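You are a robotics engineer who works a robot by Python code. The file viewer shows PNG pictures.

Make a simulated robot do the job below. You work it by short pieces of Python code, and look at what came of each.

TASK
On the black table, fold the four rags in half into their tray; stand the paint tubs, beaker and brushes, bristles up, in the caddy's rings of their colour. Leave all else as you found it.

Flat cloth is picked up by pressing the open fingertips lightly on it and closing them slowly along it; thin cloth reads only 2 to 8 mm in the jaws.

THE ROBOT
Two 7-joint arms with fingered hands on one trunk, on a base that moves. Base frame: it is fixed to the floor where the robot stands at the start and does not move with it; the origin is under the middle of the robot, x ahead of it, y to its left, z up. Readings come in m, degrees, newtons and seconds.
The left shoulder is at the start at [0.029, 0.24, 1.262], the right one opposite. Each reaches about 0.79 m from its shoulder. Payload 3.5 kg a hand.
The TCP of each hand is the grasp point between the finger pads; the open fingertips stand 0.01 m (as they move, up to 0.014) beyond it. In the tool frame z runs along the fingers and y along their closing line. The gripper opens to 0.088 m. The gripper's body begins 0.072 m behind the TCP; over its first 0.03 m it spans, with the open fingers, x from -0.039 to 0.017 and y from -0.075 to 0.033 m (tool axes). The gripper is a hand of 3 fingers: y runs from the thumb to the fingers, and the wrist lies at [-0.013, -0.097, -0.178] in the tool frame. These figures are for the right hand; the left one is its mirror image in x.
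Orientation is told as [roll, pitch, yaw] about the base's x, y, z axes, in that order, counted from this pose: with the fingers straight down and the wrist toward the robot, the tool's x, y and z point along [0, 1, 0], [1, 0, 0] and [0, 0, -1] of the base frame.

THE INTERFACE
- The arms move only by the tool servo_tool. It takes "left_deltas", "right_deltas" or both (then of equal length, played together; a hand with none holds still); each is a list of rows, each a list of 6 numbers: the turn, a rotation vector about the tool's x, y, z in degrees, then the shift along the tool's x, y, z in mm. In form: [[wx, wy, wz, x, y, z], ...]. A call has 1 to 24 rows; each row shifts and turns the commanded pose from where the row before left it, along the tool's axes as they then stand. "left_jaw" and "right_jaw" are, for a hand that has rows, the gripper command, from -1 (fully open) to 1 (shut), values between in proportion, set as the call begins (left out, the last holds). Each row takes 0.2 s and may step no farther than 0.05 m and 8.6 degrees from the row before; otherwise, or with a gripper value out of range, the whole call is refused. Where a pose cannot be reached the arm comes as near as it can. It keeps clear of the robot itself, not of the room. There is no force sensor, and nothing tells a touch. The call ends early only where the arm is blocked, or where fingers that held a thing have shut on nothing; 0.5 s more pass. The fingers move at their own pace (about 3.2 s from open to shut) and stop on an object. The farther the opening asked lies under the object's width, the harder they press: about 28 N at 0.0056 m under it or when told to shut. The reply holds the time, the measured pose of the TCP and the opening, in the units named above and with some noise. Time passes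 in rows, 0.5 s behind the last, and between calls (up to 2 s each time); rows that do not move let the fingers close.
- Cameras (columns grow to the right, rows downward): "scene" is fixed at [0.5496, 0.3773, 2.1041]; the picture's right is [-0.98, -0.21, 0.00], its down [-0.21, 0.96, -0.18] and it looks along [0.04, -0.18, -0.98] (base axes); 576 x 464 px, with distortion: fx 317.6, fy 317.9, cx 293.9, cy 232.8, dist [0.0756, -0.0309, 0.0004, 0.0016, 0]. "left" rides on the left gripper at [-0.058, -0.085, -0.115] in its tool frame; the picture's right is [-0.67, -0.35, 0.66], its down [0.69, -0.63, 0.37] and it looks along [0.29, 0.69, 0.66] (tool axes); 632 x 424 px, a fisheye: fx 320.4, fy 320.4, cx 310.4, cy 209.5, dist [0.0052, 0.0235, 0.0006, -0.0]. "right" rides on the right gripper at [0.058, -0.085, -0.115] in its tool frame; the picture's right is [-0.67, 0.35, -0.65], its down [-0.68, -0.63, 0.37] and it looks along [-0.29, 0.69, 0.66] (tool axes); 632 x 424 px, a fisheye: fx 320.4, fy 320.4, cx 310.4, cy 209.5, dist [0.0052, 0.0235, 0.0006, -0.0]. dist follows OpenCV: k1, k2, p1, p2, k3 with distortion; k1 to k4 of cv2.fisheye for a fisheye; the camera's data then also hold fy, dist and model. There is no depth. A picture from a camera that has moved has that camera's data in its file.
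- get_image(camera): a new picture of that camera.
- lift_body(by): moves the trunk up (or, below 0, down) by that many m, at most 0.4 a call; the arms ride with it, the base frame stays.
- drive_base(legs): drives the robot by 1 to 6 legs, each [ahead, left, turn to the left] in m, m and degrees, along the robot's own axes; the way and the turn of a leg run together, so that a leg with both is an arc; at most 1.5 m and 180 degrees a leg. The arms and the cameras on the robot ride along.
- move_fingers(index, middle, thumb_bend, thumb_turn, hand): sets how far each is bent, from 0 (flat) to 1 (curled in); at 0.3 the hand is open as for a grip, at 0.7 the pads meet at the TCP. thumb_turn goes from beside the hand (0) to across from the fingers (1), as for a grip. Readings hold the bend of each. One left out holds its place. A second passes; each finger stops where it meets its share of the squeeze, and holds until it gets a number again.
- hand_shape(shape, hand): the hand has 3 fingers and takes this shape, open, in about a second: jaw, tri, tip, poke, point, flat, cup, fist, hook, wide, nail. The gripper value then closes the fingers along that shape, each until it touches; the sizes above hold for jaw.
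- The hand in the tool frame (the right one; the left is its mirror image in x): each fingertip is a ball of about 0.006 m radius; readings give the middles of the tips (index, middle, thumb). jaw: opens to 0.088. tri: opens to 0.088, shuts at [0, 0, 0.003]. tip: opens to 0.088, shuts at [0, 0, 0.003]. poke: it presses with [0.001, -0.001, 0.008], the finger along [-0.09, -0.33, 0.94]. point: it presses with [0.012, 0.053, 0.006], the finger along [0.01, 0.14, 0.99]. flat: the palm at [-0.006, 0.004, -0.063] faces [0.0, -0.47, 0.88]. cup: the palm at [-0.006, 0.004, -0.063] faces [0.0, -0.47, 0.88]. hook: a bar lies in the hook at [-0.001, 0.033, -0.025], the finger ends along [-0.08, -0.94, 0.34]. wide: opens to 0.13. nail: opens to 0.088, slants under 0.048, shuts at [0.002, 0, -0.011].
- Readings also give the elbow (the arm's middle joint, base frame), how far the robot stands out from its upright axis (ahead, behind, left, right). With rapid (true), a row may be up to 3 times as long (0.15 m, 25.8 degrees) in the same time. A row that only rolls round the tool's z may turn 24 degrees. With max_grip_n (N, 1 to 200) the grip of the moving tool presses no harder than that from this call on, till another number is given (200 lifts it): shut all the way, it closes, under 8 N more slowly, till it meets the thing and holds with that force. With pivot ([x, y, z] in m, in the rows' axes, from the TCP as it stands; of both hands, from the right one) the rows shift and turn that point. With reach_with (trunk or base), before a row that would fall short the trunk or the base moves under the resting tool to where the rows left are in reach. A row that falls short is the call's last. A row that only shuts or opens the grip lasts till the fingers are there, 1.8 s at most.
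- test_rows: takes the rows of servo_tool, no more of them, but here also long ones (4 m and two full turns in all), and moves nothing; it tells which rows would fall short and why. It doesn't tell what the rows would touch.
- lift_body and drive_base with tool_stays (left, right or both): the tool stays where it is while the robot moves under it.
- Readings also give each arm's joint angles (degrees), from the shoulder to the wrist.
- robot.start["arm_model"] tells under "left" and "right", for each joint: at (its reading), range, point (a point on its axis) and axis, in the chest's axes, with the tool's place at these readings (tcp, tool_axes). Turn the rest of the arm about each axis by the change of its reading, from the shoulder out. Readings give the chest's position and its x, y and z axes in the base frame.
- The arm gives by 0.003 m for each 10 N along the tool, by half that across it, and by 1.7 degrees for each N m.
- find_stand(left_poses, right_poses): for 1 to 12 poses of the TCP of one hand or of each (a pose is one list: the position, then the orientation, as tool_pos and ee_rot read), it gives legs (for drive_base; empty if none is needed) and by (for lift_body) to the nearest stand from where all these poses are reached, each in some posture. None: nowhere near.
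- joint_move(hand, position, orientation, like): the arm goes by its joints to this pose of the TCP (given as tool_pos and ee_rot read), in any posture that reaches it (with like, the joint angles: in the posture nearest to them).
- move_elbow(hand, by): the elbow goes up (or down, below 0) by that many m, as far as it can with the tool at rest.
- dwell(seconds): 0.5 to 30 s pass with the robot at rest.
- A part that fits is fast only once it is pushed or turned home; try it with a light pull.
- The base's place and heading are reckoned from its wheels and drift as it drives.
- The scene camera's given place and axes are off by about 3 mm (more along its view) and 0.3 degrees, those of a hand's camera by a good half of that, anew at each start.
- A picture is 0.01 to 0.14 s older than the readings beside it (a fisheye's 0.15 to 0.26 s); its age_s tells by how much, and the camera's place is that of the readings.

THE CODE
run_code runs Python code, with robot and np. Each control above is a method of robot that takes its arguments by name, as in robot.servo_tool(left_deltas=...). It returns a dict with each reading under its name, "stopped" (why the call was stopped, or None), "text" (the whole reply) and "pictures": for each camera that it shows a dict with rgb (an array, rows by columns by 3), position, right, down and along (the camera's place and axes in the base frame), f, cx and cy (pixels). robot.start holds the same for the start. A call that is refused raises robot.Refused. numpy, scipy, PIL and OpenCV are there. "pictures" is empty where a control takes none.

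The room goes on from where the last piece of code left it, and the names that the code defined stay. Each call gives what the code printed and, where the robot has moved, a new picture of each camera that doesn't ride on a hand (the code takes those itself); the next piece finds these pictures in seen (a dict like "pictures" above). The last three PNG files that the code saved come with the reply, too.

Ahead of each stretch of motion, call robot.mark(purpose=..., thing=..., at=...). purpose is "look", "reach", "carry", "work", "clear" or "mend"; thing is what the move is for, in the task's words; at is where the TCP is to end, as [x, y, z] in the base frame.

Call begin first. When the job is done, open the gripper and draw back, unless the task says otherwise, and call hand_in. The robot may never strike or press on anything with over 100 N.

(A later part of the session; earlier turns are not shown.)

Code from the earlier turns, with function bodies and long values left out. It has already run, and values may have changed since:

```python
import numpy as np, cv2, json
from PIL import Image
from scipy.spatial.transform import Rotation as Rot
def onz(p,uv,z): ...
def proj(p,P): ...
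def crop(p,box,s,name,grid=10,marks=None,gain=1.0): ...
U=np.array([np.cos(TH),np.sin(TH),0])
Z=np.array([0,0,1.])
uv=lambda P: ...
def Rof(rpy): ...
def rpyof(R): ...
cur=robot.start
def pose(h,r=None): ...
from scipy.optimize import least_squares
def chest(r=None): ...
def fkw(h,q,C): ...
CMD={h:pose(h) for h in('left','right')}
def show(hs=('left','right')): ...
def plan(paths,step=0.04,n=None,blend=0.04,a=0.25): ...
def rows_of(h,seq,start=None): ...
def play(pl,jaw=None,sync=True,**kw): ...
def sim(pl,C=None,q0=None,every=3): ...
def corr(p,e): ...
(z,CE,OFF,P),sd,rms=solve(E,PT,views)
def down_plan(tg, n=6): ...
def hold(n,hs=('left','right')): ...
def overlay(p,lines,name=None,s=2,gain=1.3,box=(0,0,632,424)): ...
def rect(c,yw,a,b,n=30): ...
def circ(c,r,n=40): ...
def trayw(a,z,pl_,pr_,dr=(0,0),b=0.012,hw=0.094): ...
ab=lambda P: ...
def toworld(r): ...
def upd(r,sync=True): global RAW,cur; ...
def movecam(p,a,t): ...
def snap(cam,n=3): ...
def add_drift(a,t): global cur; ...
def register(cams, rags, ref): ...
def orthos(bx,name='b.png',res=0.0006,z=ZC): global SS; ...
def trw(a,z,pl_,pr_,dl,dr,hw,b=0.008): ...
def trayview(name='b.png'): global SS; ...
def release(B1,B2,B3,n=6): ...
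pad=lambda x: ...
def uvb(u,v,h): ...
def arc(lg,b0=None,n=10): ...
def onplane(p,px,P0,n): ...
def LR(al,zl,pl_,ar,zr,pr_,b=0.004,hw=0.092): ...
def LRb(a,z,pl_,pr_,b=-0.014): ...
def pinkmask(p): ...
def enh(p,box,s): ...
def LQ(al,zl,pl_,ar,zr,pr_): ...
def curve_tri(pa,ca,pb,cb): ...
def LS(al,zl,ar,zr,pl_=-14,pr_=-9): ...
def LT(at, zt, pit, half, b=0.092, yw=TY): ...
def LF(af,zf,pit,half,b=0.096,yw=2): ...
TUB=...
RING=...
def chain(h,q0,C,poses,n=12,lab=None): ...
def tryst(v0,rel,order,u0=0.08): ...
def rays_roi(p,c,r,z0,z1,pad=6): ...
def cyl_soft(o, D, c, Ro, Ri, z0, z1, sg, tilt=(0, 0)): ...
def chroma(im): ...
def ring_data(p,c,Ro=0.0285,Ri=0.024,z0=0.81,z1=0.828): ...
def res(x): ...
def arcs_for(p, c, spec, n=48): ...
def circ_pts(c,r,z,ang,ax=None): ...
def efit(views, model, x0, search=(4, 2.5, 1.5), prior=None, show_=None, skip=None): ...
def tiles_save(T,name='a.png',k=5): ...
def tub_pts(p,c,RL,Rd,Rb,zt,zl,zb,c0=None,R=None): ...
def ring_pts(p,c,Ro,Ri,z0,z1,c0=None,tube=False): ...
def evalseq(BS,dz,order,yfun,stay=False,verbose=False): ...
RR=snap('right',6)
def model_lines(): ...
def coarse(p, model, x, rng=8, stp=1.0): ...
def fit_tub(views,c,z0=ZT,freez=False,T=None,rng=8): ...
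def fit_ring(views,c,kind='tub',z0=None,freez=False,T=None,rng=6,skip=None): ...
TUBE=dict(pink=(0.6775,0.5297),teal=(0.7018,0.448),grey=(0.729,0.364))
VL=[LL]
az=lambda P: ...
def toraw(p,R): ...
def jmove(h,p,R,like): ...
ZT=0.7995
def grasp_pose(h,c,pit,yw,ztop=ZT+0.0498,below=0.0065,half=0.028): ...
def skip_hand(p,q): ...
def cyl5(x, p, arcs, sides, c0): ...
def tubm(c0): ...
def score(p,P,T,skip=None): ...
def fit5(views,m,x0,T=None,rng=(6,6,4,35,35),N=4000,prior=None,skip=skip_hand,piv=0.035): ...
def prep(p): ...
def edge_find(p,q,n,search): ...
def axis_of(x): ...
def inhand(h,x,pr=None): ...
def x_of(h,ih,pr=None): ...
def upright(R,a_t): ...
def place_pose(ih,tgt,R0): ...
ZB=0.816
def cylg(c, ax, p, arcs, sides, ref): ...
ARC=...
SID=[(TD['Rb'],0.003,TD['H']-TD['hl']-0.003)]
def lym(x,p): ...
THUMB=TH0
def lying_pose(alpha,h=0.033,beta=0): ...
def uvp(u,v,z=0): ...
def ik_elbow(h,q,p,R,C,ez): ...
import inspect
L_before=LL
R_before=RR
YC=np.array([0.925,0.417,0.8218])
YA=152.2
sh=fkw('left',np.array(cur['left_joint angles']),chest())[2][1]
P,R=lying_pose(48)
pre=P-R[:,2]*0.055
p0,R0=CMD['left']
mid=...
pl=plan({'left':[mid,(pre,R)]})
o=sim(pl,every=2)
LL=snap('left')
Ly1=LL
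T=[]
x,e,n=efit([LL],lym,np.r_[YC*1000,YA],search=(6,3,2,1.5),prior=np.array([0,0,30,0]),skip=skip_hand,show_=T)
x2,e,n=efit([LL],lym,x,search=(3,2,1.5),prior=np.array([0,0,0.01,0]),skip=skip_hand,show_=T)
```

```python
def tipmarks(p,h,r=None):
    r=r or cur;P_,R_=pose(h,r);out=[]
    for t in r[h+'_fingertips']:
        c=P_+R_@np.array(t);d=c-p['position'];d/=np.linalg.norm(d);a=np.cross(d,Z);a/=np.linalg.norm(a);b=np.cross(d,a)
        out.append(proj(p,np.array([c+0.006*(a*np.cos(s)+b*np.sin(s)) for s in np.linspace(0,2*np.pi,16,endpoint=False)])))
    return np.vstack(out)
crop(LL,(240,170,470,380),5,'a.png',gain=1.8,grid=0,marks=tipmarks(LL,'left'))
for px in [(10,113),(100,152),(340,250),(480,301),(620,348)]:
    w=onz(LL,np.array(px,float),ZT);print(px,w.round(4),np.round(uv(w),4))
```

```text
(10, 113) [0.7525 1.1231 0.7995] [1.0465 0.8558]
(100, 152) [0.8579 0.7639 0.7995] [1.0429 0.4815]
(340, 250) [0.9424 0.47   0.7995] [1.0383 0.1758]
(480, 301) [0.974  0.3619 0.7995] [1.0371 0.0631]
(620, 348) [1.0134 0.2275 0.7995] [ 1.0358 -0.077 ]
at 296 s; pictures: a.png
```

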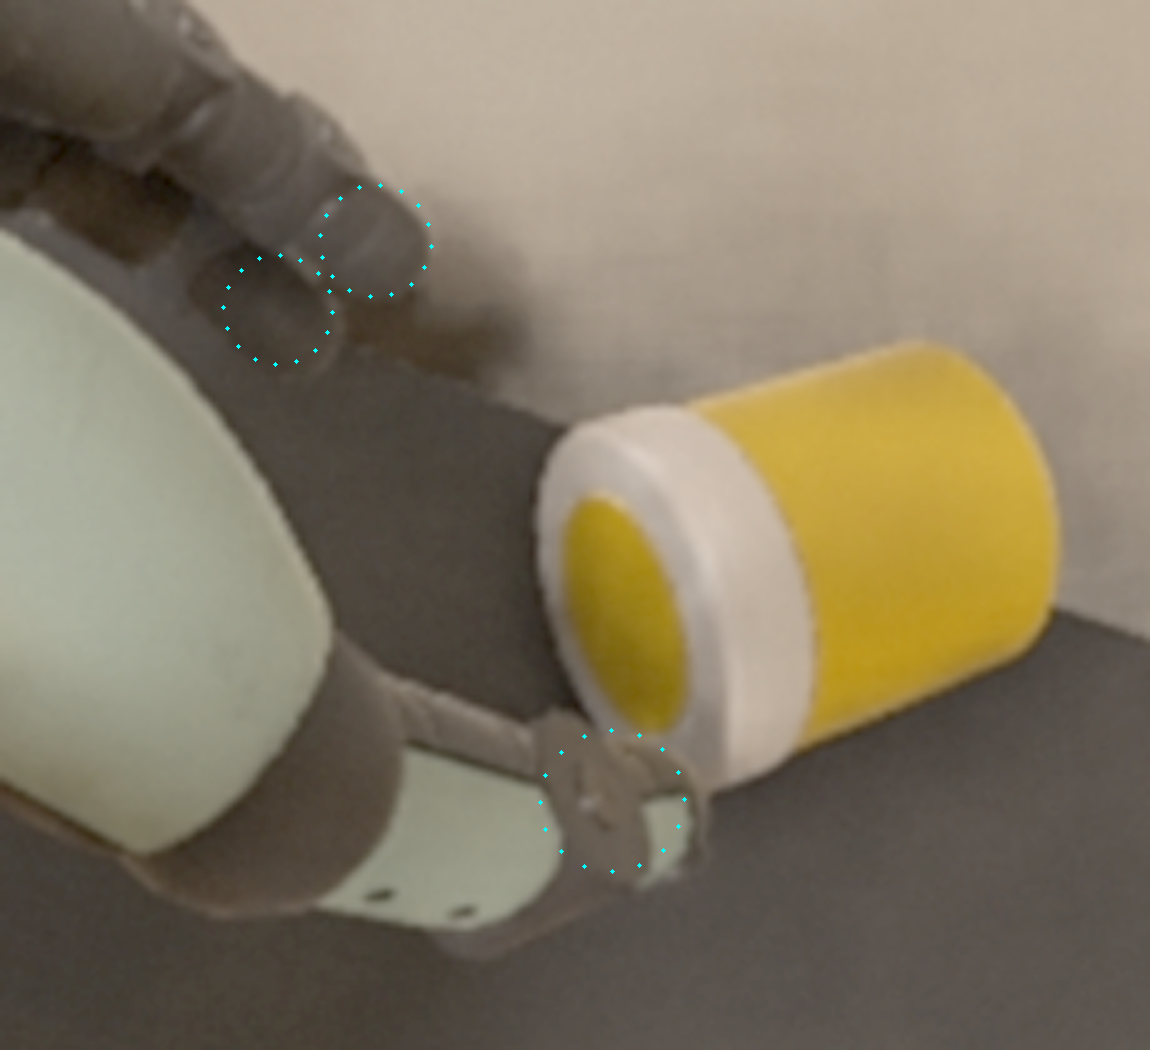

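```python
YC=np.array([0.9277,0.4163,0.8222]);YA=152.5
P,R=lying_pose(48,h=0.034);P=P-R[:,1]*0.0012
robot.mark(purpose='mend',thing='yellow paint tub',at=[float(x) for x in toraw(P,R)[0]])
play(down_plan({'left':(P,R)},n=6));show(['left'])
LL=snap('left');Ly2=LL;T=[]
x2,e,n=efit([LL],lym,np.r_[YC*1000,YA],search=(6,3,2,1.5),prior=np.array([0,0,0.3,0]),skip=skip_hand,show_=T);print('yellow',x2.round(1),e,n)
pm,Rm=pose('left');print('centre in tool',Rm.T@(x2[:3]-pm*1000),cur['left_fingertips'])
tiles_save(T,'b.png');crop(LL,(240,170,470,380),4,'a.png',gain=1.8,grid=0,marks=tipmarks(LL,'left'))
```

```text
left meas-cmd mm [ 0.8212 -0.8118 -0.0505] deg [-0.   0.1 -0.4]
left [0.9186, 0.4193, 0.8249] [-47.9, 0.1, 62.14] gap 0.057 elb [0.458, 0.395, 0.913] q [48.9, 41.5, 14.8, 52.8, 17.4, -54.2, 102.4]
t 297.2 base [0.0465, 0.1157, np.float64(-21.46)] chest [0.0842, 0.1041, 1.0771] pitch 13.5 [-0.159, 0.296] [0.82, 0.25, 0.66, 0.3]
yellow [928.8 416.1 823.2 152. ] 0.5070104100988688 87
centre in tool [-5.7354  1.9216  8.9475] [[-0.0051, 0.0327, 0.0049], [0.0084, 0.0342, 0.0032], [0.0001, -0.0349, 0.0032]]
at 297 s; pictures: scene, b.png, a.png
```

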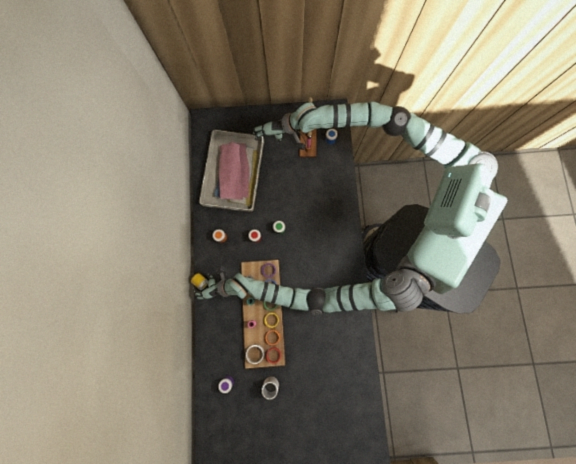

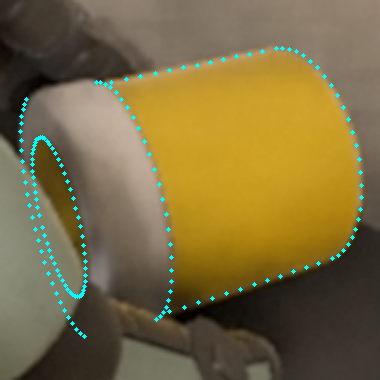

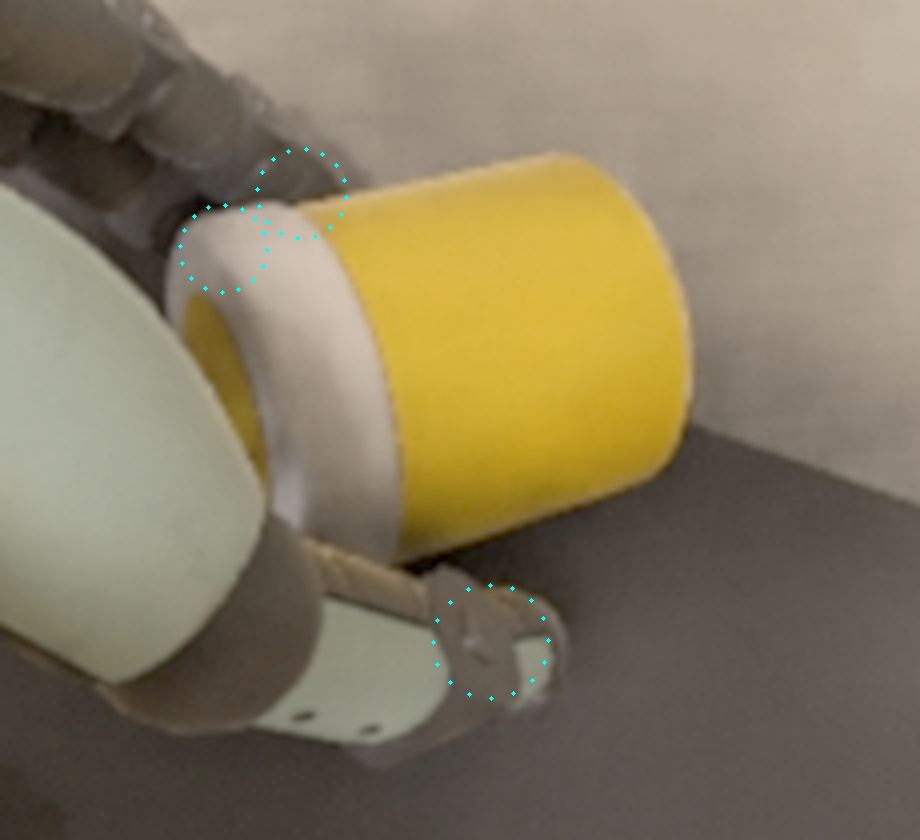

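```python
play(hold(1,('left',)),jaw=1,max_grip_n=15);show(['left']);print(cur['left_fingertips'],cur['left_bend'])
LL=snap('left');Ly3=LL;T=[]
def ly5(x,p):
    ax=np.array([np.cos(np.radians(x[3]))*np.cos(np.radians(x[4])),np.sin(np.radians(x[3]))*np.cos(np.radians(x[4])),np.sin(np.radians(x[4]))]);return cylg(x[:3]/1000-ax*0.025,ax,p,ARC,SID,None)
for p in (Ly2,Ly3):
    x3,e,n=efit([p],ly5,np.r_[x2,0.7],search=(6,3,2,1.5),skip=skip_hand,show_=T);print('yellow',x3.round(1),e,n)
tiles_save(T,'b.png');crop(LL,(240,170,470,380),4,'a.png',gain=1.8,grid=0,marks=tipmarks(LL,'left'))
```

```text
left meas-cmd mm [ 0.6212 -0.6118  0.1495] deg [-0.   0.1 -0.3]
left [0.9184, 0.4195, 0.8251] [-47.9, 0.1, 62.24] gap 0.0363 elb [0.458, 0.395, 0.913] q [48.9, 41.5, 14.8, 52.8, 17.4, -54.2, 102.4]
t 298.9 base [0.0465, 0.1157, np.float64(-21.46)] chest [0.0841, 0.1041, 1.0771] pitch 13.5 [-0.159, 0.296] [0.82, 0.25, 0.66, 0.3]
[[-0.0052, 0.0247, 0.0021], [0.0108, 0.023, 0.0034], [-0.0007, -0.027, 0.0021]] [0.54, 0.55, 0.54, 1.0]
yellow [928.7 416.  823.  152.    1.2] 0.4435977343094915 83
yellow [922.  411.9 825.9 154.3   3.4] 0.14101666850224204 61
at 299 s; pictures: scene, b.png, a.png
```

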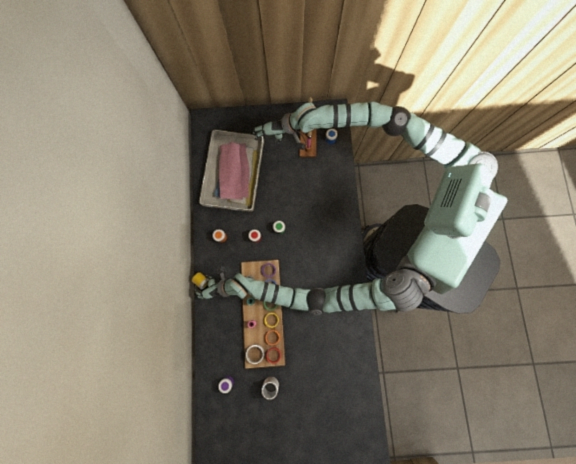

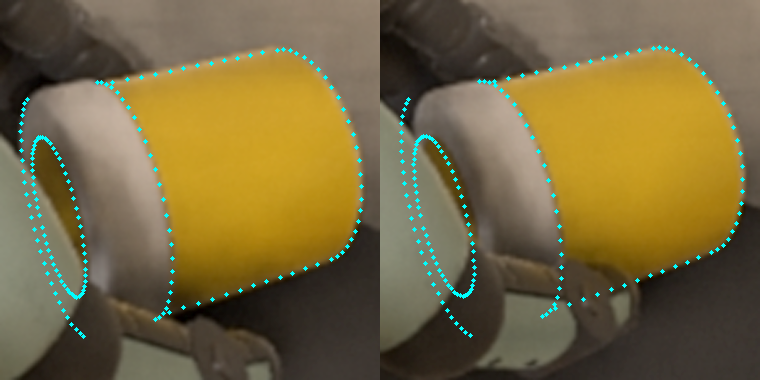

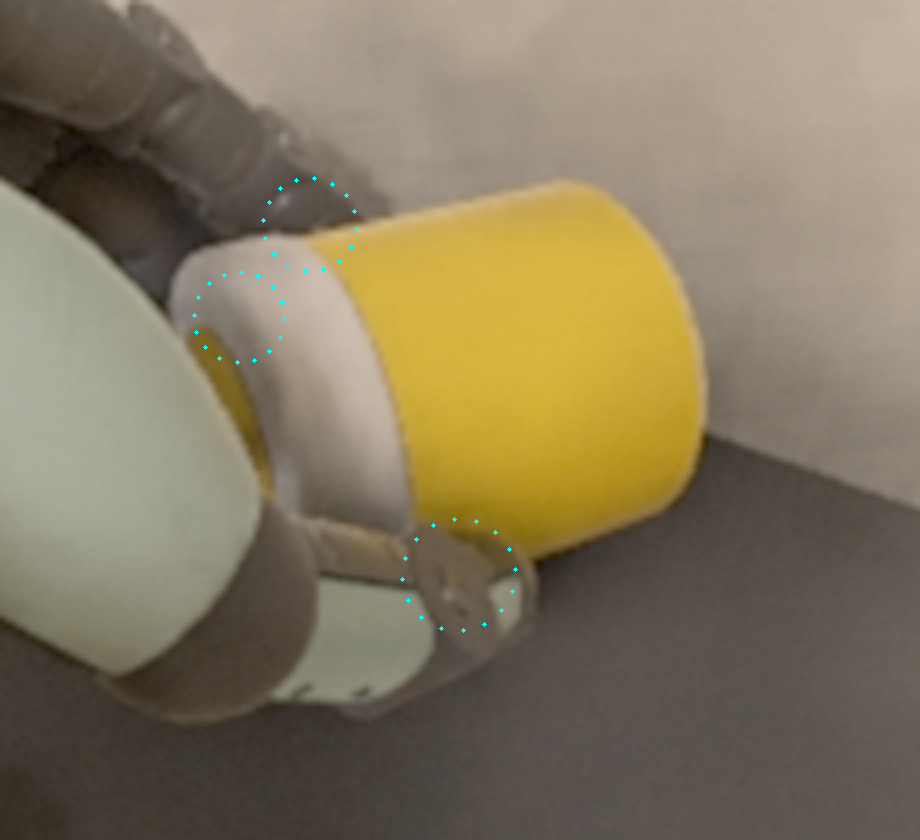

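```python
P,R=CMD['left'];P1=P+Z*0.022-U*0.012
robot.mark(purpose='mend',thing='yellow paint tub',at=[float(x) for x in toraw(np.r_[RING['yellow'],ZB+0.034],R)[0]])
play(plan({'left':[(P1,R)]},n=4));show(['left']);print(cur['left_fingertips'],cur['left_bend'])
LL=snap('left');Ly4=LL
a=crop(Ly3,(260,190,450,360),4,None,gain=1.8,grid=0);b=crop(Ly4,(260,190,450,360),4,None,gain=1.8,grid=0)
Image.fromarray(np.hstack([a,b])).save('a.png')
```

```text
left meas-cmd mm [ 0.403   0.1766 -0.5505] deg [-0.   0.1  0.2]
left [0.9067, 0.4168, 0.8464] [-47.9, 0.1, 62.74] gap 0.0362 elb [0.45, 0.403, 0.906] q [46.4, 41.8, 15.5, 61.2, 20.1, -62.0, 105.6]
t 300.2 base [0.0465, 0.1157, np.float64(-21.46)] chest [0.0846, 0.1042, 1.0766] pitch 13.5 [-0.159, 0.296] [0.82, 0.25, 0.65, 0.3]
[[-0.0052, 0.0247, 0.0021], [0.0108, 0.023, 0.0034], [-0.0007, -0.027, 0.0021]] [0.54, 0.55, 0.54, 1.0]
at 300 s; pictures: scene, a.png
```

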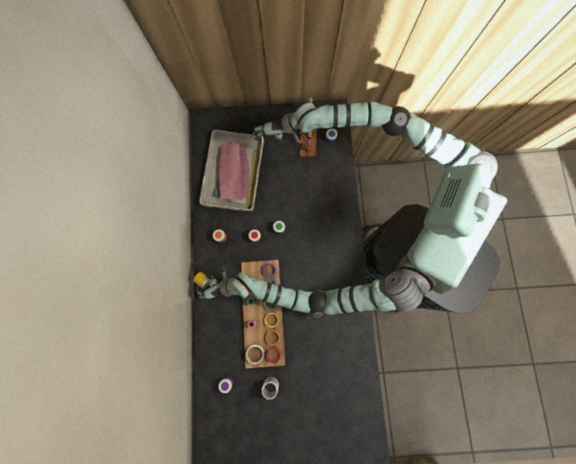

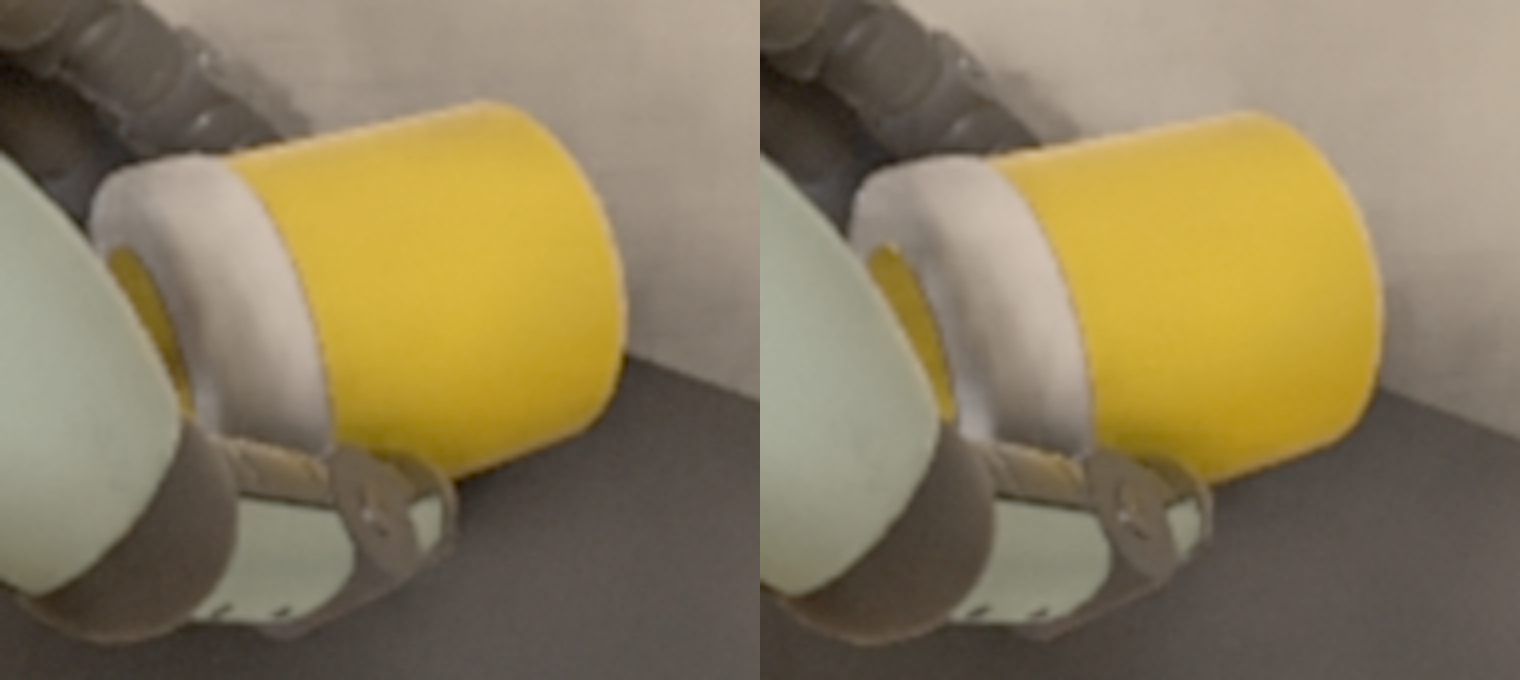

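```python
Ly5=snap('left');print(Ly5.keys(),ARC,SID)
print(THUMB)
T=[]
for p in (Ly4,Ly5):
    x4,e,n=efit([p],ly5,np.r_[x3[:3]+np.array([-11.7,-2.7,21.3]),x3[3],x3[4]+3],search=(4,3,2,1.5),skip=skip_hand,show_=T);print('yellow',x4.round(1),e,n)
pm,Rm=pose('left')
ax=np.array([np.cos(np.radians(x4[3]))*np.cos(np.radians(x4[4])),np.sin(np.radians(x4[3]))*np.cos(np.radians(x4[4])),np.sin(np.radians(x4[4]))])
ct,at=Rm.T@(x4[:3]/1000-pm),Rm.T@ax;print(ct,at)
for t in cur['left_fingertips']:
    d=np.array(t)-ct;print('along',(d@at+0.025).round(4),'radial',np.linalg.norm(d-(d@at)*at).round(4))
tiles_save(T,'b.png')
```

```text
dict_keys(['position', 'right', 'down', 'along', 'f', 'cx', 'cy', 'fy', 'dist', 'model', 'age_s', 'rgb', 'cam']) [(0.0222, 0.0498, 'far', 85), (0.0146, 0.0498, 'near', 175), (0.0222, 0.0378, 'near', 80), (0.0216, 0, 'near', 80)] [(0.0216, 0.003, 0.0348)]
[[150. 150.]
 [232. 200.]
 [262. 221.]
 [302. 270.]
 [310. 293.]
 [345. 297.]
 [368. 300.]
 [379. 320.]
 [375. 337.]
 [330. 350.]
 [280. 356.]
 [150. 330.]]
yellow [910.4 409.1 846.3 154.4   5.6] 0.18535385849398175 65
yellow [910.5 409.1 846.2 154.3   5.6] 0.15880918118993742 64
[-0.0045 -0.0051  0.0052] [ 0.5941 -0.0275 -0.8039]
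along 0.0263 radial 0.0299
along 0.0348 radial 0.0305
along 0.0304 radial 0.0218
at 300 s; pictures: b.png
```

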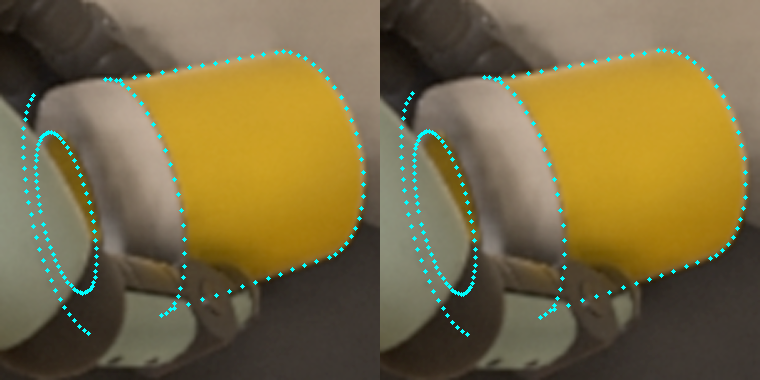

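```python
def ihfit(p,h,ct0,at0,r=None,T=None,arcs=None,sides=None,H=0.0498,wtip=3,search=(5,3,2,1.5),skip=skip_hand,free_scale=True):
    # in-hand fit: bottom centre (tool mm), axis (2 tilts), scale; the fingertips stand equally far from the axis
    r=r or cur;pm,Rm=pose(h,r);tips=np.array(r[h+'_fingertips']);at0=np.array(at0)/np.linalg.norm(at0)
    e1=np.cross(at0,[0,1,0]);e1/=np.linalg.norm(e1);e2=np.cross(at0,e1)
    arcs=arcs or ARC;sides=sides or SID
    def un(x):
        a=at0+e1*x[3]/100+e2*x[4]/100;return x[:3]/1000,a/np.linalg.norm(a),1+x[5]/100
    def m(x,p):
        c,a,s=un(x);return cylg(pm+Rm@c,Rm@a,p,[(rr*s,hh*s,sd,hf) for rr,hh,sd,hf in arcs],[(rr*s,h0*s,h1*s) for rr,h0,h1 in sides],None)
    def rad(x):
        c,a,s=un(x);d=tips-c;return np.linalg.norm(d-np.outer(d@a,a),axis=1)*1000,d@a
    x=np.r_[np.array(ct0)*1000,0,0,0]
    for sr in search:
        P_,T_=m(x,p);q=proj(p,P_);t=proj(p,P_+T_*1e-4)-q;t/=np.linalg.norm(t,axis=1)[:,None];n=np.c_[-t[:,1],t[:,0]]
        off,g,ok=edge_find(p,q,n,sr);ok&=~skip(p,q);e=q+off[:,None]*n;w=ok*np.minimum(g/15,1)
        def res(y):
            rr=((proj(p,m(y,p)[0])-e)*n).sum(1)*w;rr=0.4*np.sign(rr)*np.sqrt(np.log1p((rr/0.4)**2))
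            ra=rad(y)[0];return np.r_[rr,wtip*((ra[0]+ra[1])/2-ra[2]),y[5]*(0.02 if free_scale else 10)]
        s=least_squares(res,x);x=s.x
    if T is not None:
        q=proj(p,m(x,p)[0]);c=(q.min(0)+q.max(0))/2;hh=int(np.ptp(q,axis=0).max()/2+10);x0_,y0_=int(c[0]-hh),int(min(c[1]-hh,424-2*hh))
        T.append(cv2.resize(crop(p,(x0_,y0_,x0_+2*hh,y0_+2*hh),380/(2*hh),None,grid=0,gain=1.5,marks=q),(380,380)))
    c,a,s_=un(x);f=s.fun[:-2];f=f[f!=0]
    print('base',(c*1000).round(1),'axis',a.round(3),'scale %.3f'%s_,'radial',rad(x)[0].round(1),'along',(rad(x)[1]*1000).round(1),'e %.2f'%np.median(abs(f)),len(f))
    return c,a
T=[]
ARC2=[(0.0146,0.0498,'near',175),(0.0222,0.0378,'near',80),(0.0216,0,'near',80)]
for p in (Ly4,Ly5):
    IH=ihfit(p,'left',ct-at*0.025,at,T=T,arcs=ARC2)
tiles_save(T,'b.png')
yr=np.r_[RING['yellow'],ZB+0.016+0.012]
Pp,Rp=place_pose(IH,yr,Rof([36.5,0,-15]));print(Pp,rpyof(Rp))
p0,R0=CMD['left'];rv=Rot.from_matrix(R0.T@Rp).as_rotvec();print(np.degrees(np.linalg.norm(rv)))
Ri=lambda f:R0@Rot.from_rotvec(rv*f).as_matrix()
pl=plan({'left':[(np.array([0.872,0.42,0.885]),Ri(0.2)),(np.array([0.77,0.452,0.918]),Ri(0.62)),(np.array([0.635,0.497,0.912]),Rp),(Pp,Rp)]})
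print(len(pl['left']));o=sim(pl,every=2)
print([((p+R_@IH[0])).round(3) for p,R_ in pl['left'][::2]])
```

```text
base [-17.6  -0.4  32.4] axis [ 0.596 -0.027 -0.803] scale 1.051 radial [27.2 25.  26.1] along [31.  39.5 35.1] e 0.15 64
base [-17.5  -0.3  32.4] axis [ 0.595 -0.027 -0.803] scale 1.051 radial [27.2 25.  26.1] along [31.  39.5 35.1] e 0.15 62
[0.6132 0.4966 0.8804] [ 36.5215   1.5682 -14.9997]
110.30795130293443
21
left 0 tcp [0.904 0.417 0.85 ] elb [0.454 0.407 0.903] v 0.258 q [ 46.  42.  15.  63.  21. -63. 104.] err 0.0001
left 2 tcp [0.893 0.418 0.862] elb [0.45  0.418 0.905] v 0.269 q [ 44.  44.  15.  67.  25. -68.  99.] err 0.0000
left 4 tcp [0.873 0.421 0.882] elb [0.445 0.437 0.911] v 0.288 q [ 42.  48.  14.  73.  33. -76.  91.] err 0.0000
left 6 tcp [0.844 0.429 0.894] elb [0.434 0.46  0.917] v 0.314 q [ 39.  52.  13.  81.  40. -83.  82.] err 0.0000
left 8 tcp [0.814 0.438 0.904] elb [0.421 0.484 0.925] v 0.341 q [ 34.  56.  13.  87.  47. -89.  74.] err 0.0000
left 10 tcp [0.784 0.448 0.913] elb [0.407 0.507 0.937] v 0.366 q [ 30.  60.  14.  94.  54. -95.  67.] err 0.0000
left 12 tcp [0.747 0.46  0.917] elb [0.385 0.532 0.947] v 0.397 q [ 23.  64.  16. 101.  60. -99.  60.] err 0.0000
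left 14 tcp [0.704 0.474 0.915] elb [0.354 0.558 0.958] v 0.43 q [  13.   67.   21.  110.   64. -102.   53.] err 0.0000
left 16 tcp [0.66  0.489 0.913] elb [0.321 0.578 0.967] v 0.46 q [   2.   69.   27.  118.   67. -104.   45.] err 0.0000
left 18 tcp [0.628 0.497 0.902] elb [0.292 0.586 0.963] v 0.476 q [  -6.   67.   31.  124.   66. -104.   40.] err 0.0000
left 20 tcp [0.613 0.497 0.88 ] elb [0.274 0.586 0.949] v 0.481 q [  -9.   63.   31.  127.   62. -102.   39.] err 0.0000
[array([0.935, 0.4  , 0.84 ]), array([0.922, 0.4  , 0.85 ]), array([0.899, 0.401, 0.865]), array([0.866, 0.41 , 0.871]), array([0.831, 0.421, 0.876]), array([0.797, 0.433, 0.882]), array([0.756, 0.45 , 0.882]), array([0.708, 0.47 , 0.879]), array([0.661, 0.49 , 0.876]), array([0.628, 0.502, 0.865]), array([0.613, 0.502, 0.844])]
at 300 s; pictures: b.png
```

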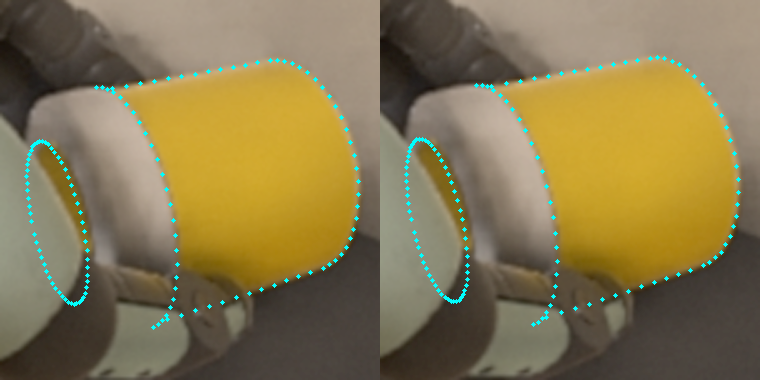

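```python
pics={k:v for k,v in globals().items() if isinstance(v,dict) and 'rgb' in v and v.get('cam') in('left',)}
print({k:(v['position'].round(3)) for k,v in pics.items()})
print(type(VL),len(VL),[v['position'].round(3) for v in VL])
ks=[k for k in ['Lc1','Lc2','Lc3','Lc4','Lc5','Lt1','L_before','Ly1'] if k in pics]
ims=[cv2.putText(np.ascontiguousarray(pics[k]['rgb']).astype(np.uint8).copy(),k,(10,30),0,1,(255,255,0),2) for k in ks]
while len(ims)%3: ims.append(np.zeros_like(ims[0]))
Image.fromarray(np.vstack([np.hstack(ims[i:i+3]) for i in range(0,len(ims),3)])).save('a.png')
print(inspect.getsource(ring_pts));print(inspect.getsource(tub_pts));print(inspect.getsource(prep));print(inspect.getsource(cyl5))
```

```text
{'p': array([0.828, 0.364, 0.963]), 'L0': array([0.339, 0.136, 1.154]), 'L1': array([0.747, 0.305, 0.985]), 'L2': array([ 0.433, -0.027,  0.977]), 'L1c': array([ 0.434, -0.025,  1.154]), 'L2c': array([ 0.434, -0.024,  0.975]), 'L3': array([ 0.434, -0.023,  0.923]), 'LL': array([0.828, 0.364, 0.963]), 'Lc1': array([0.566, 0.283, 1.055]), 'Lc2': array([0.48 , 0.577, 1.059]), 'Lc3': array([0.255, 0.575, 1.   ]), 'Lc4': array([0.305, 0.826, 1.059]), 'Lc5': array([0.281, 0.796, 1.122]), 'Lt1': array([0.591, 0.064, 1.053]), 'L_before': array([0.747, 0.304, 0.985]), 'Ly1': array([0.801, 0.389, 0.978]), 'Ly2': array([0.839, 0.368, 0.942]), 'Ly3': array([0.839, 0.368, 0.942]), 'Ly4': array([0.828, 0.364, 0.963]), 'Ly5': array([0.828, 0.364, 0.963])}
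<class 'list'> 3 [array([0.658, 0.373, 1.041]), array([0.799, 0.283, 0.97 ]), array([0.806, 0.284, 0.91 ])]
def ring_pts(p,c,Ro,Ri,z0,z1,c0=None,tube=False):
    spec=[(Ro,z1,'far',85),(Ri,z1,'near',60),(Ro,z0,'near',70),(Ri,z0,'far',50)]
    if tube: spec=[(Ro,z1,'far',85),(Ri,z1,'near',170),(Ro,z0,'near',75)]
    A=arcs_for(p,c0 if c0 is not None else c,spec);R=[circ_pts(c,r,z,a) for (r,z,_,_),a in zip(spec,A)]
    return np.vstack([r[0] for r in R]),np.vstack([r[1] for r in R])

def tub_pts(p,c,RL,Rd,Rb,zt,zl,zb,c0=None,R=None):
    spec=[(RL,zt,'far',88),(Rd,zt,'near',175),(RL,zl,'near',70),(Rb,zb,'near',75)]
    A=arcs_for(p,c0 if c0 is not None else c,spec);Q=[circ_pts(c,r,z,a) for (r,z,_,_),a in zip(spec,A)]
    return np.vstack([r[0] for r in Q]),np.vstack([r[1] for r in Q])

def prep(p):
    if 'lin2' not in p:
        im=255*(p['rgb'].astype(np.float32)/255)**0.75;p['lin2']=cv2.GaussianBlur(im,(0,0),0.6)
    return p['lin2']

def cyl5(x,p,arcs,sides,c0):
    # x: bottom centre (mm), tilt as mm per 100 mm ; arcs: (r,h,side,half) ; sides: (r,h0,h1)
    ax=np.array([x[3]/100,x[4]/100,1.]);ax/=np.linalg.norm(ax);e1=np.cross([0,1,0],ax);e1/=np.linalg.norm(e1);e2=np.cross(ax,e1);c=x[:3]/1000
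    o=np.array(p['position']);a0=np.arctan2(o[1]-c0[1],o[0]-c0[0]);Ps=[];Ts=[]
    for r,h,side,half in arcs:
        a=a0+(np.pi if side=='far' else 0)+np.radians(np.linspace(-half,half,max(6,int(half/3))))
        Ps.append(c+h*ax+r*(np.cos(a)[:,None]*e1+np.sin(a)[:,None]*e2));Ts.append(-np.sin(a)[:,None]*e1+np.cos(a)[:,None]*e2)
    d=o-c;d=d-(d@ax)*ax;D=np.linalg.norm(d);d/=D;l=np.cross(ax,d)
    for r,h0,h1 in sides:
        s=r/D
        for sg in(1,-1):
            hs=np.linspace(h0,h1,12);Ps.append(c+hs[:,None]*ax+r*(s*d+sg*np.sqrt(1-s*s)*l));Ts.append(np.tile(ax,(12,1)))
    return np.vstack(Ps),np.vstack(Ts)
at 300 s; pictures: a.png
```

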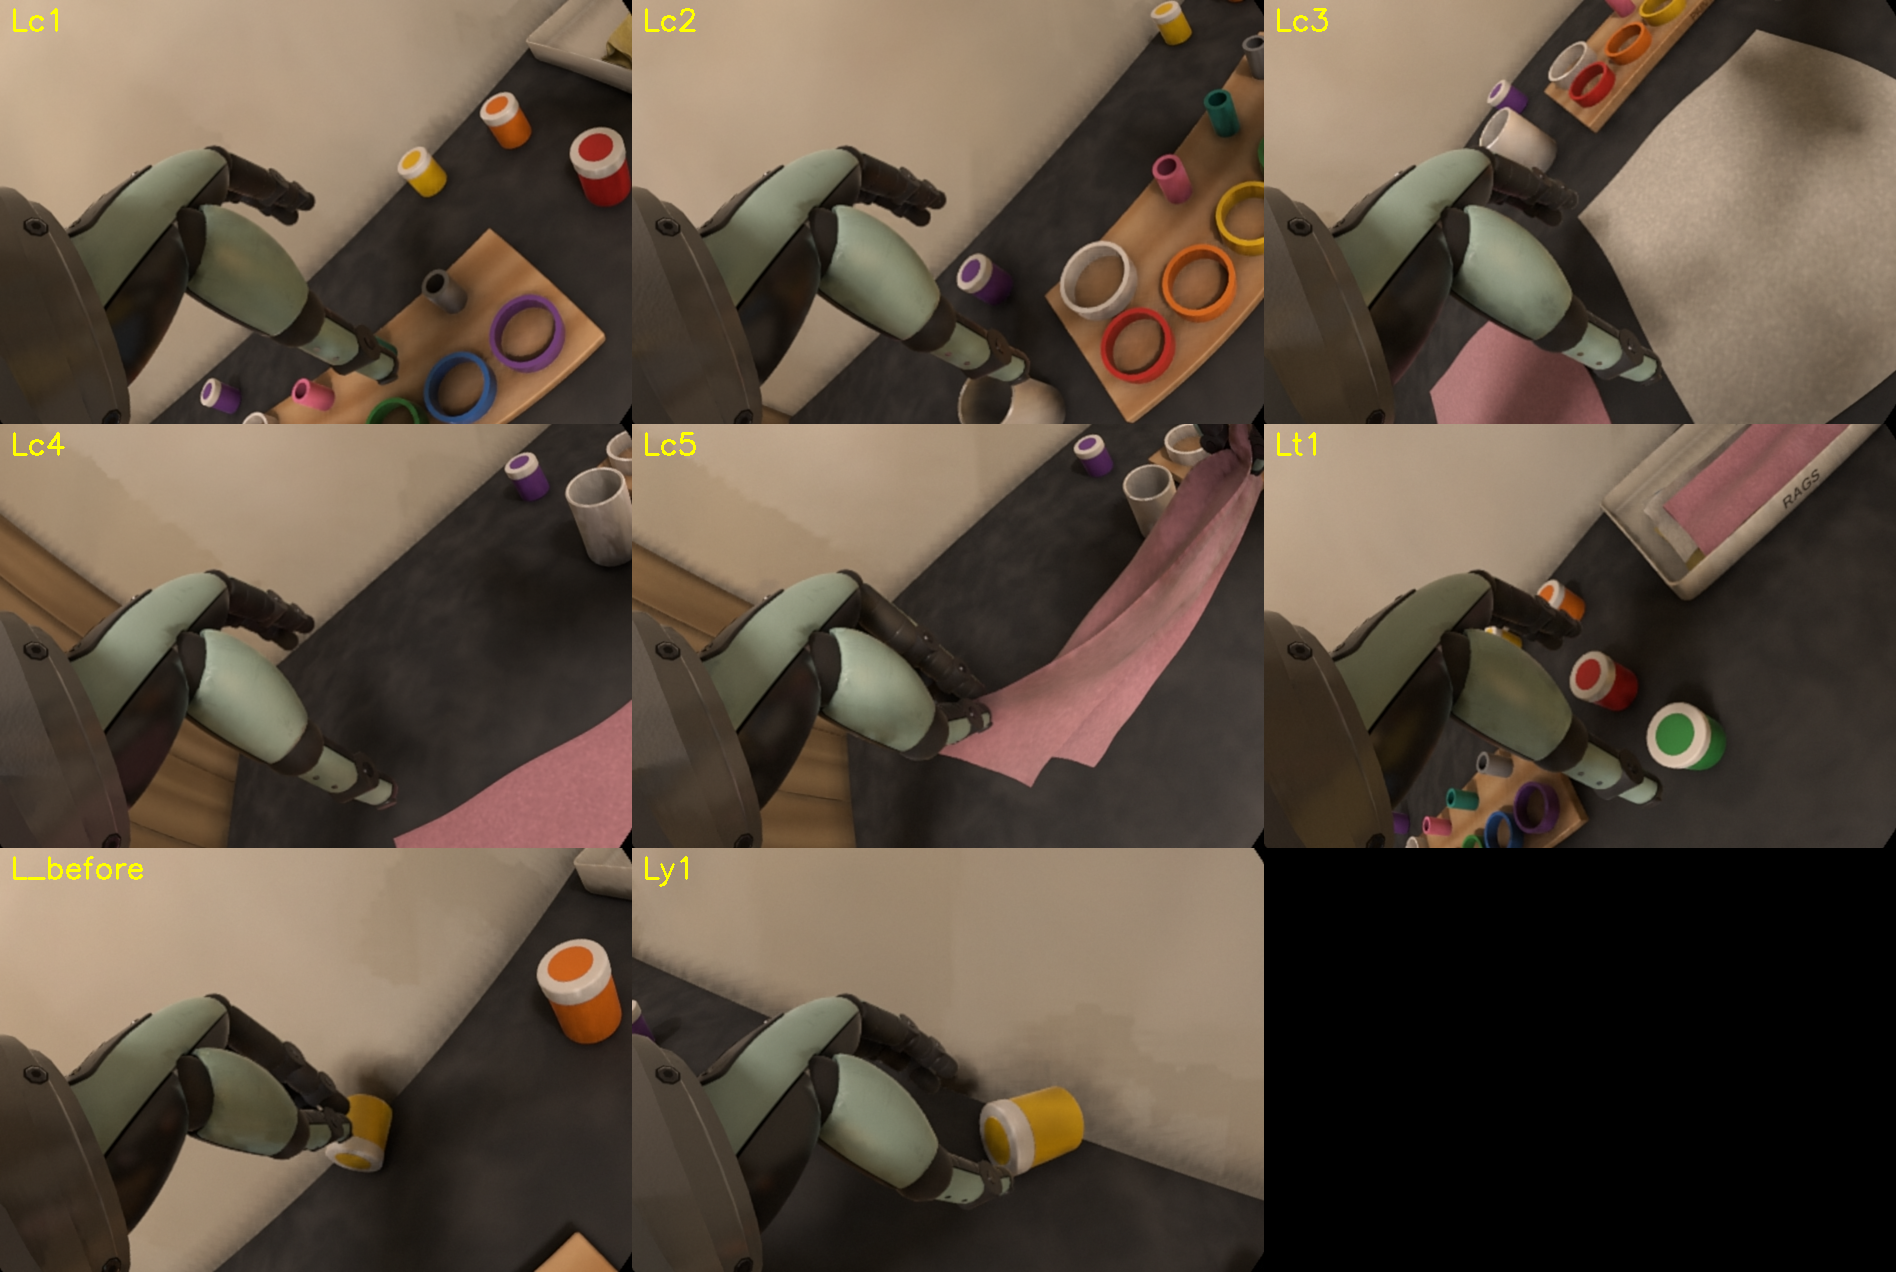

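```python
def rev_pts(c,ax,p,arcs,sides,ref=None):
    # arcs: (r,h,fillet,up(+1/-1),side,half): outline of a rounded rim ; sides: (r0,h0,r1,h1)
    o=np.array(p['position']);d=(o-c) if ref is None else ref;d=d-(d@ax)*ax;d=d/np.linalg.norm(d);l=np.cross(ax,d);Ps=[];Ts=[]
    for r,h,f,up,side,half in arcs:
        a=(np.pi if side=='far' else 0)+np.radians(np.linspace(-half,half,max(6,int(half/4))))
        rad=np.cos(a)[:,None]*d+np.sin(a)[:,None]*l;t=-np.sin(a)[:,None]*d+np.cos(a)[:,None]*l
        Q=c+(h-up*f)*ax+(r-f)*rad
        if f!=0:
            v=Q-o;n=np.cross(t,v);n/=np.linalg.norm(n,axis=1)[:,None];sg=np.sign((n*(rad+up*ax*0.7)).sum(1));Q=Q+f*n*sg[:,None]
        Ps.append(Q);Ts.append(t)
    d=o-c;d=d-(d@ax)*ax;D=np.linalg.norm(d);d/=D;l=np.cross(ax,d)
    for r0,h0,r1,h1,N in sides:
        for sg in(1,-1):
            hs=np.linspace(h0,h1,N);r=np.linspace(r0,r1,N)[:,None];s=r/D;Ps.append(c+hs[:,None]*ax+r*(s*d+sg*np.sqrt(1-s*s)*l));Ts.append(np.tile(ax,(N,1)))
    return np.vstack(Ps),np.vstack(Ts)
DN=['Rb','Rb1','fb','RL','fl','H','hs','Rd','hd'];D0=np.array([21.8,21.8,1.0,22.5,2.0,50.0,37.8,14.6,50.0])
def tubspec(Dm):
    Rb,Rb1,fb,RL,fl,H,hs,Rd,hd=np.array(Dm)/1000
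    return [(RL,H,fl,1,'far',75),(Rd,hd,0,1,'near',175),(RL,hs,0,1,'near',70),(Rb,0,fb,-1,'near',75)],[(Rb,0.005,Rb1,hs-0.006,8),(RL,hs+0.002,RL,H-0.004,3)]
def axl(a,b): return np.array([np.cos(np.radians(a))*np.cos(np.radians(b)),np.sin(np.radians(a))*np.cos(np.radians(b)),np.sin(np.radians(b))])
def handmask(p,q,poly): return np.array([cv2.pointPolygonTest(np.array(poly,np.float32),(float(a),float(b)),True)>-2 for a,b in q])
ims=[crop(p,(200,100,632,424),1.4,None,gain=1.4,grid=40) for p in VL]
Image.fromarray(np.hstack(ims)).save('a.png')
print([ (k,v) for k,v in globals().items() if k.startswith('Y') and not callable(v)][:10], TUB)
```

```text
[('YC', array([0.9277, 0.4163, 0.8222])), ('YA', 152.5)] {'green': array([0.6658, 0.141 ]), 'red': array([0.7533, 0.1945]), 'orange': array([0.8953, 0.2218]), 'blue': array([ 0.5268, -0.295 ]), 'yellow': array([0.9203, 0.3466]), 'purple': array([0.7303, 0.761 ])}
at 300 s; pictures: a.png
```

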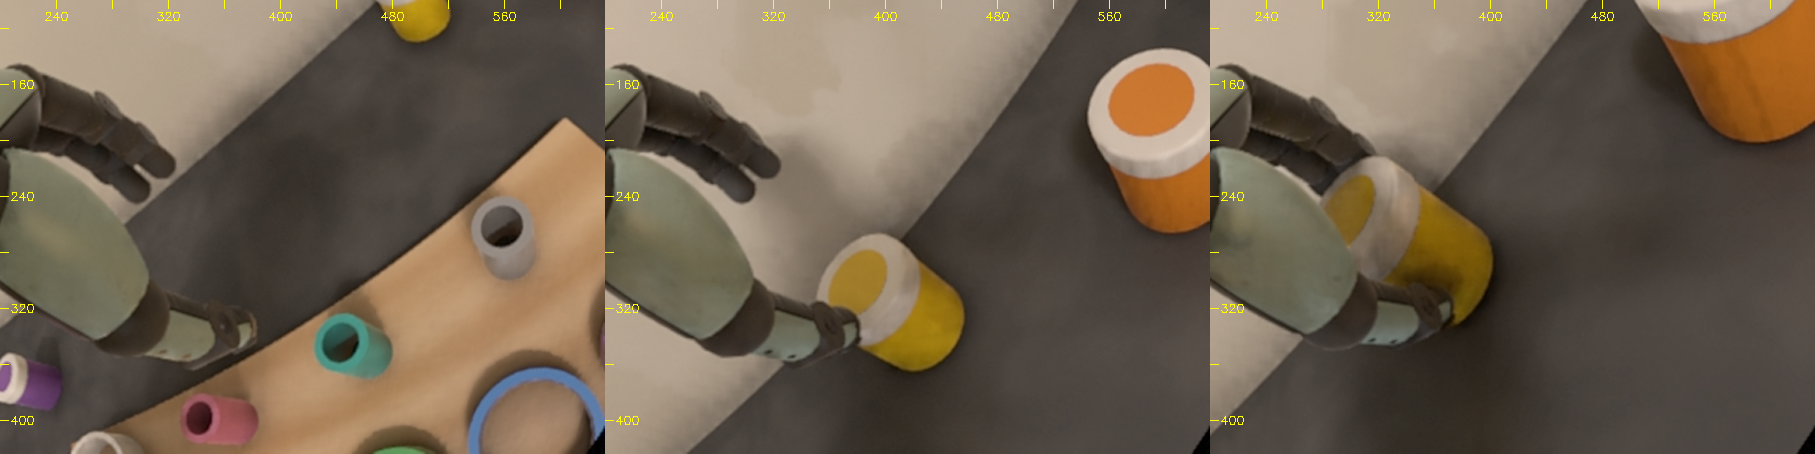

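```python
def skip2(p,q):
    return skip_hand(p,q)|handmask(p,q,[[300,280],[345,288],[378,296],[384,330],[340,352],[280,356],[250,300]])
views=[VL[0],VL[1],VL[2],L_before,Ly1,Ly2,Ly5]
obs_=[(0,'yu'),(0,'or'),(1,'yu'),(1,'or'),(2,'or'),(3,'ly'),(3,'or'),(4,'ly'),(5,'ly'),(6,'ih')]
pm5,Rm5=pose('left');tips5=pm5+np.array(cur['left_fingertips'])@Rm5.T
axi=Rm5@IH[1];ci=pm5+Rm5@IH[0];lyb=np.array([0.927,0.4165,0.8222])-axl(152.5,0.8)*0.025
# x: cam6, dims9, ZT, yu2, or2, ly(x,y,z,head,tilt), ih5, views 6 each
X0=np.r_[np.zeros(6),D0,799.5,920.5,345.6,894.5,223.8,lyb*1000,152.5,0.8,ci*1000,np.degrees(np.arctan2(axi[1],axi[0])),np.degrees(np.arcsin(axi[2])),np.zeros(6*len(views))]
def objs(x): return {'yu':(np.r_[x[16:18],x[15]]/1000,Z),'or':(np.r_[x[18:20],x[15]]/1000,Z),'ly':(x[20:23]/1000,axl(*x[23:25])),'ih':(x[25:28]/1000,axl(*x[28:30]))}
def vw(x,i):
    p=corr(views[i],x[:6]);d=x[30+6*i:36+6*i];p=corr(p,np.r_[0,0,0,d[3:]]);p['position']=p['position']+d[:3]/1000-(np.array([-0.0002,0.0009,0]) if i>=4 else 0);return p
def bundle(x,searches):
    for sr in searches:
        ob=[];O=objs(x);sp=tubspec(x[6:15])
        for i,k in obs_:
            p=vw(x,i);p['lin2']=prep(views[i]);P_,T_=rev_pts(*O[k],p,*sp);q=proj(p,P_);t=proj(p,P_+T_*1e-4)-q;t/=np.linalg.norm(t,axis=1)[:,None];n=np.c_[-t[:,1],t[:,0]]
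            off,g,ok=edge_find(p,q,n,sr);ok&=~skip2(p,q)
            if i==3 and k=='ly': ok&=~handmask(p,q,[[280,220],[330,225],[352,255],[352,295],[330,300],[280,310]])
            if i==6: ok&=~handmask(p,q,[[300,290],[365,298],[378,320],[340,352],[280,356]])
            ob.append((i,k,q+off[:,None]*n,n,ok*np.minimum(g/15,1)))
        def res(y):
            O=objs(y);sp=tubspec(y[6:15]);V_=[vw(y,i) for i in range(len(views))];r=[]
            for i,k,e,n,w in ob:
                rr=((proj(V_[i],rev_pts(*O[k],V_[i],*sp)[0])-e)*n).sum(1)*w;r.append(0.4*np.sign(rr)*np.sqrt(np.log1p((rr/0.4)**2))/0.5)
            c,a=O['ih'];d=tips5-np.array([-0.0002,0.0009,0])-c;ra=np.linalg.norm(d-np.outer(d@a,a),axis=1)*1000
            pr=[(y[:6]+CE['left'])/np.array([1.7,1.7,3.5,.17,.17,.17]),(y[6:15]-D0)/2,[(y[15]-799.5)/1.0,(y[22]-y[15]-y[6])/0.3,((ra[0]+ra[1])/2-ra[2])/0.7,(y[24]-np.degrees((y[9]-y[6])/38))/0.3,(y[14]-y[11])/0.5],(y[30:].reshape(-1,6)/np.array([.4,.4,.4,.07,.07,.07])).ravel()]
            return np.concatenate(r+pr)
        s=least_squares(res,x,max_nfev=12);x=s.x
    return x,s,ob
XB,sB,obB=bundle(X0,(5,3,2,1.5))
sd=np.sqrt(np.diag(np.linalg.inv(sB.jac.T@sB.jac)))
print('cam',XB[:6].round(2),'+-',sd[:6].round(2),'total',(XB[:6]+CE['left']).round(2))
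print(dict(zip(DN,XB[6:15].round(2))),sd[6:15].round(2));print(XB[15:30].round(1));print(XB[30:].reshape(-1,6).round(2))
T=[];O=objs(XB)
for i,k in obs_:
    p=vw(XB,i);q=proj(p,rev_pts(*O[k],p,*tubspec(XB[6:15]))[0]);c=(q.min(0)+q.max(0))/2;h=int(np.ptp(q,axis=0).max()/2+8);x0_,y0_=int(np.clip(c[0]-h,0,632-2*h)),int(np.clip(c[1]-h,0,424-2*h))
    T.append(cv2.resize(crop(p,(x0_,y0_,x0_+2*h,y0_+2*h),380/(2*h),None,grid=0,gain=1.3,marks=q),(380,380)))
tiles_save(T,'b.png')
```

```text
cam [-0.52 -1.63  2.04 -0.02 -0.27  0.04] +- [0.54 0.49 0.85 0.1  0.08 0.08] total [-0.98  0.23  5.49 -0.04 -0.1  -0.01]
{'Rb': np.float64(22.23), 'Rb1': np.float64(22.25), 'fb': np.float64(3.07), 'RL': np.float64(23.2), 'fl': np.float64(2.17), 'H': np.float64(51.21), 'hs': np.float64(40.46), 'Rd': np.float64(14.89), 'hd': np.float64(51.28)} [0.07 0.08 0.55 0.07 0.39 0.39 0.33 0.04 0.33]
[799.9 921.9 349.  896.9 225.  953.5 406.5 821.6 153.6   1.9 938.1 400.1
 840.7 154.9   5.4]
[[ 0.08  0.47 -0.1  -0.09 -0.05 -0.04]
 [ 0.1  -0.12  0.26  0.06  0.01 -0.02]
 [ 0.03  0.02 -0.37 -0.03  0.01  0.03]
 [ 0.3  -0.25 -0.13  0.06 -0.02  0.04]
 [-0.07 -0.28  0.18 -0.01  0.02  0.  ]
 [-0.44  0.15  0.1   0.01 -0.   -0.02]
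 [-0.04 -0.09  0.01 -0.01  0.   -0.  ]]
at 300 s; pictures: b.png
```

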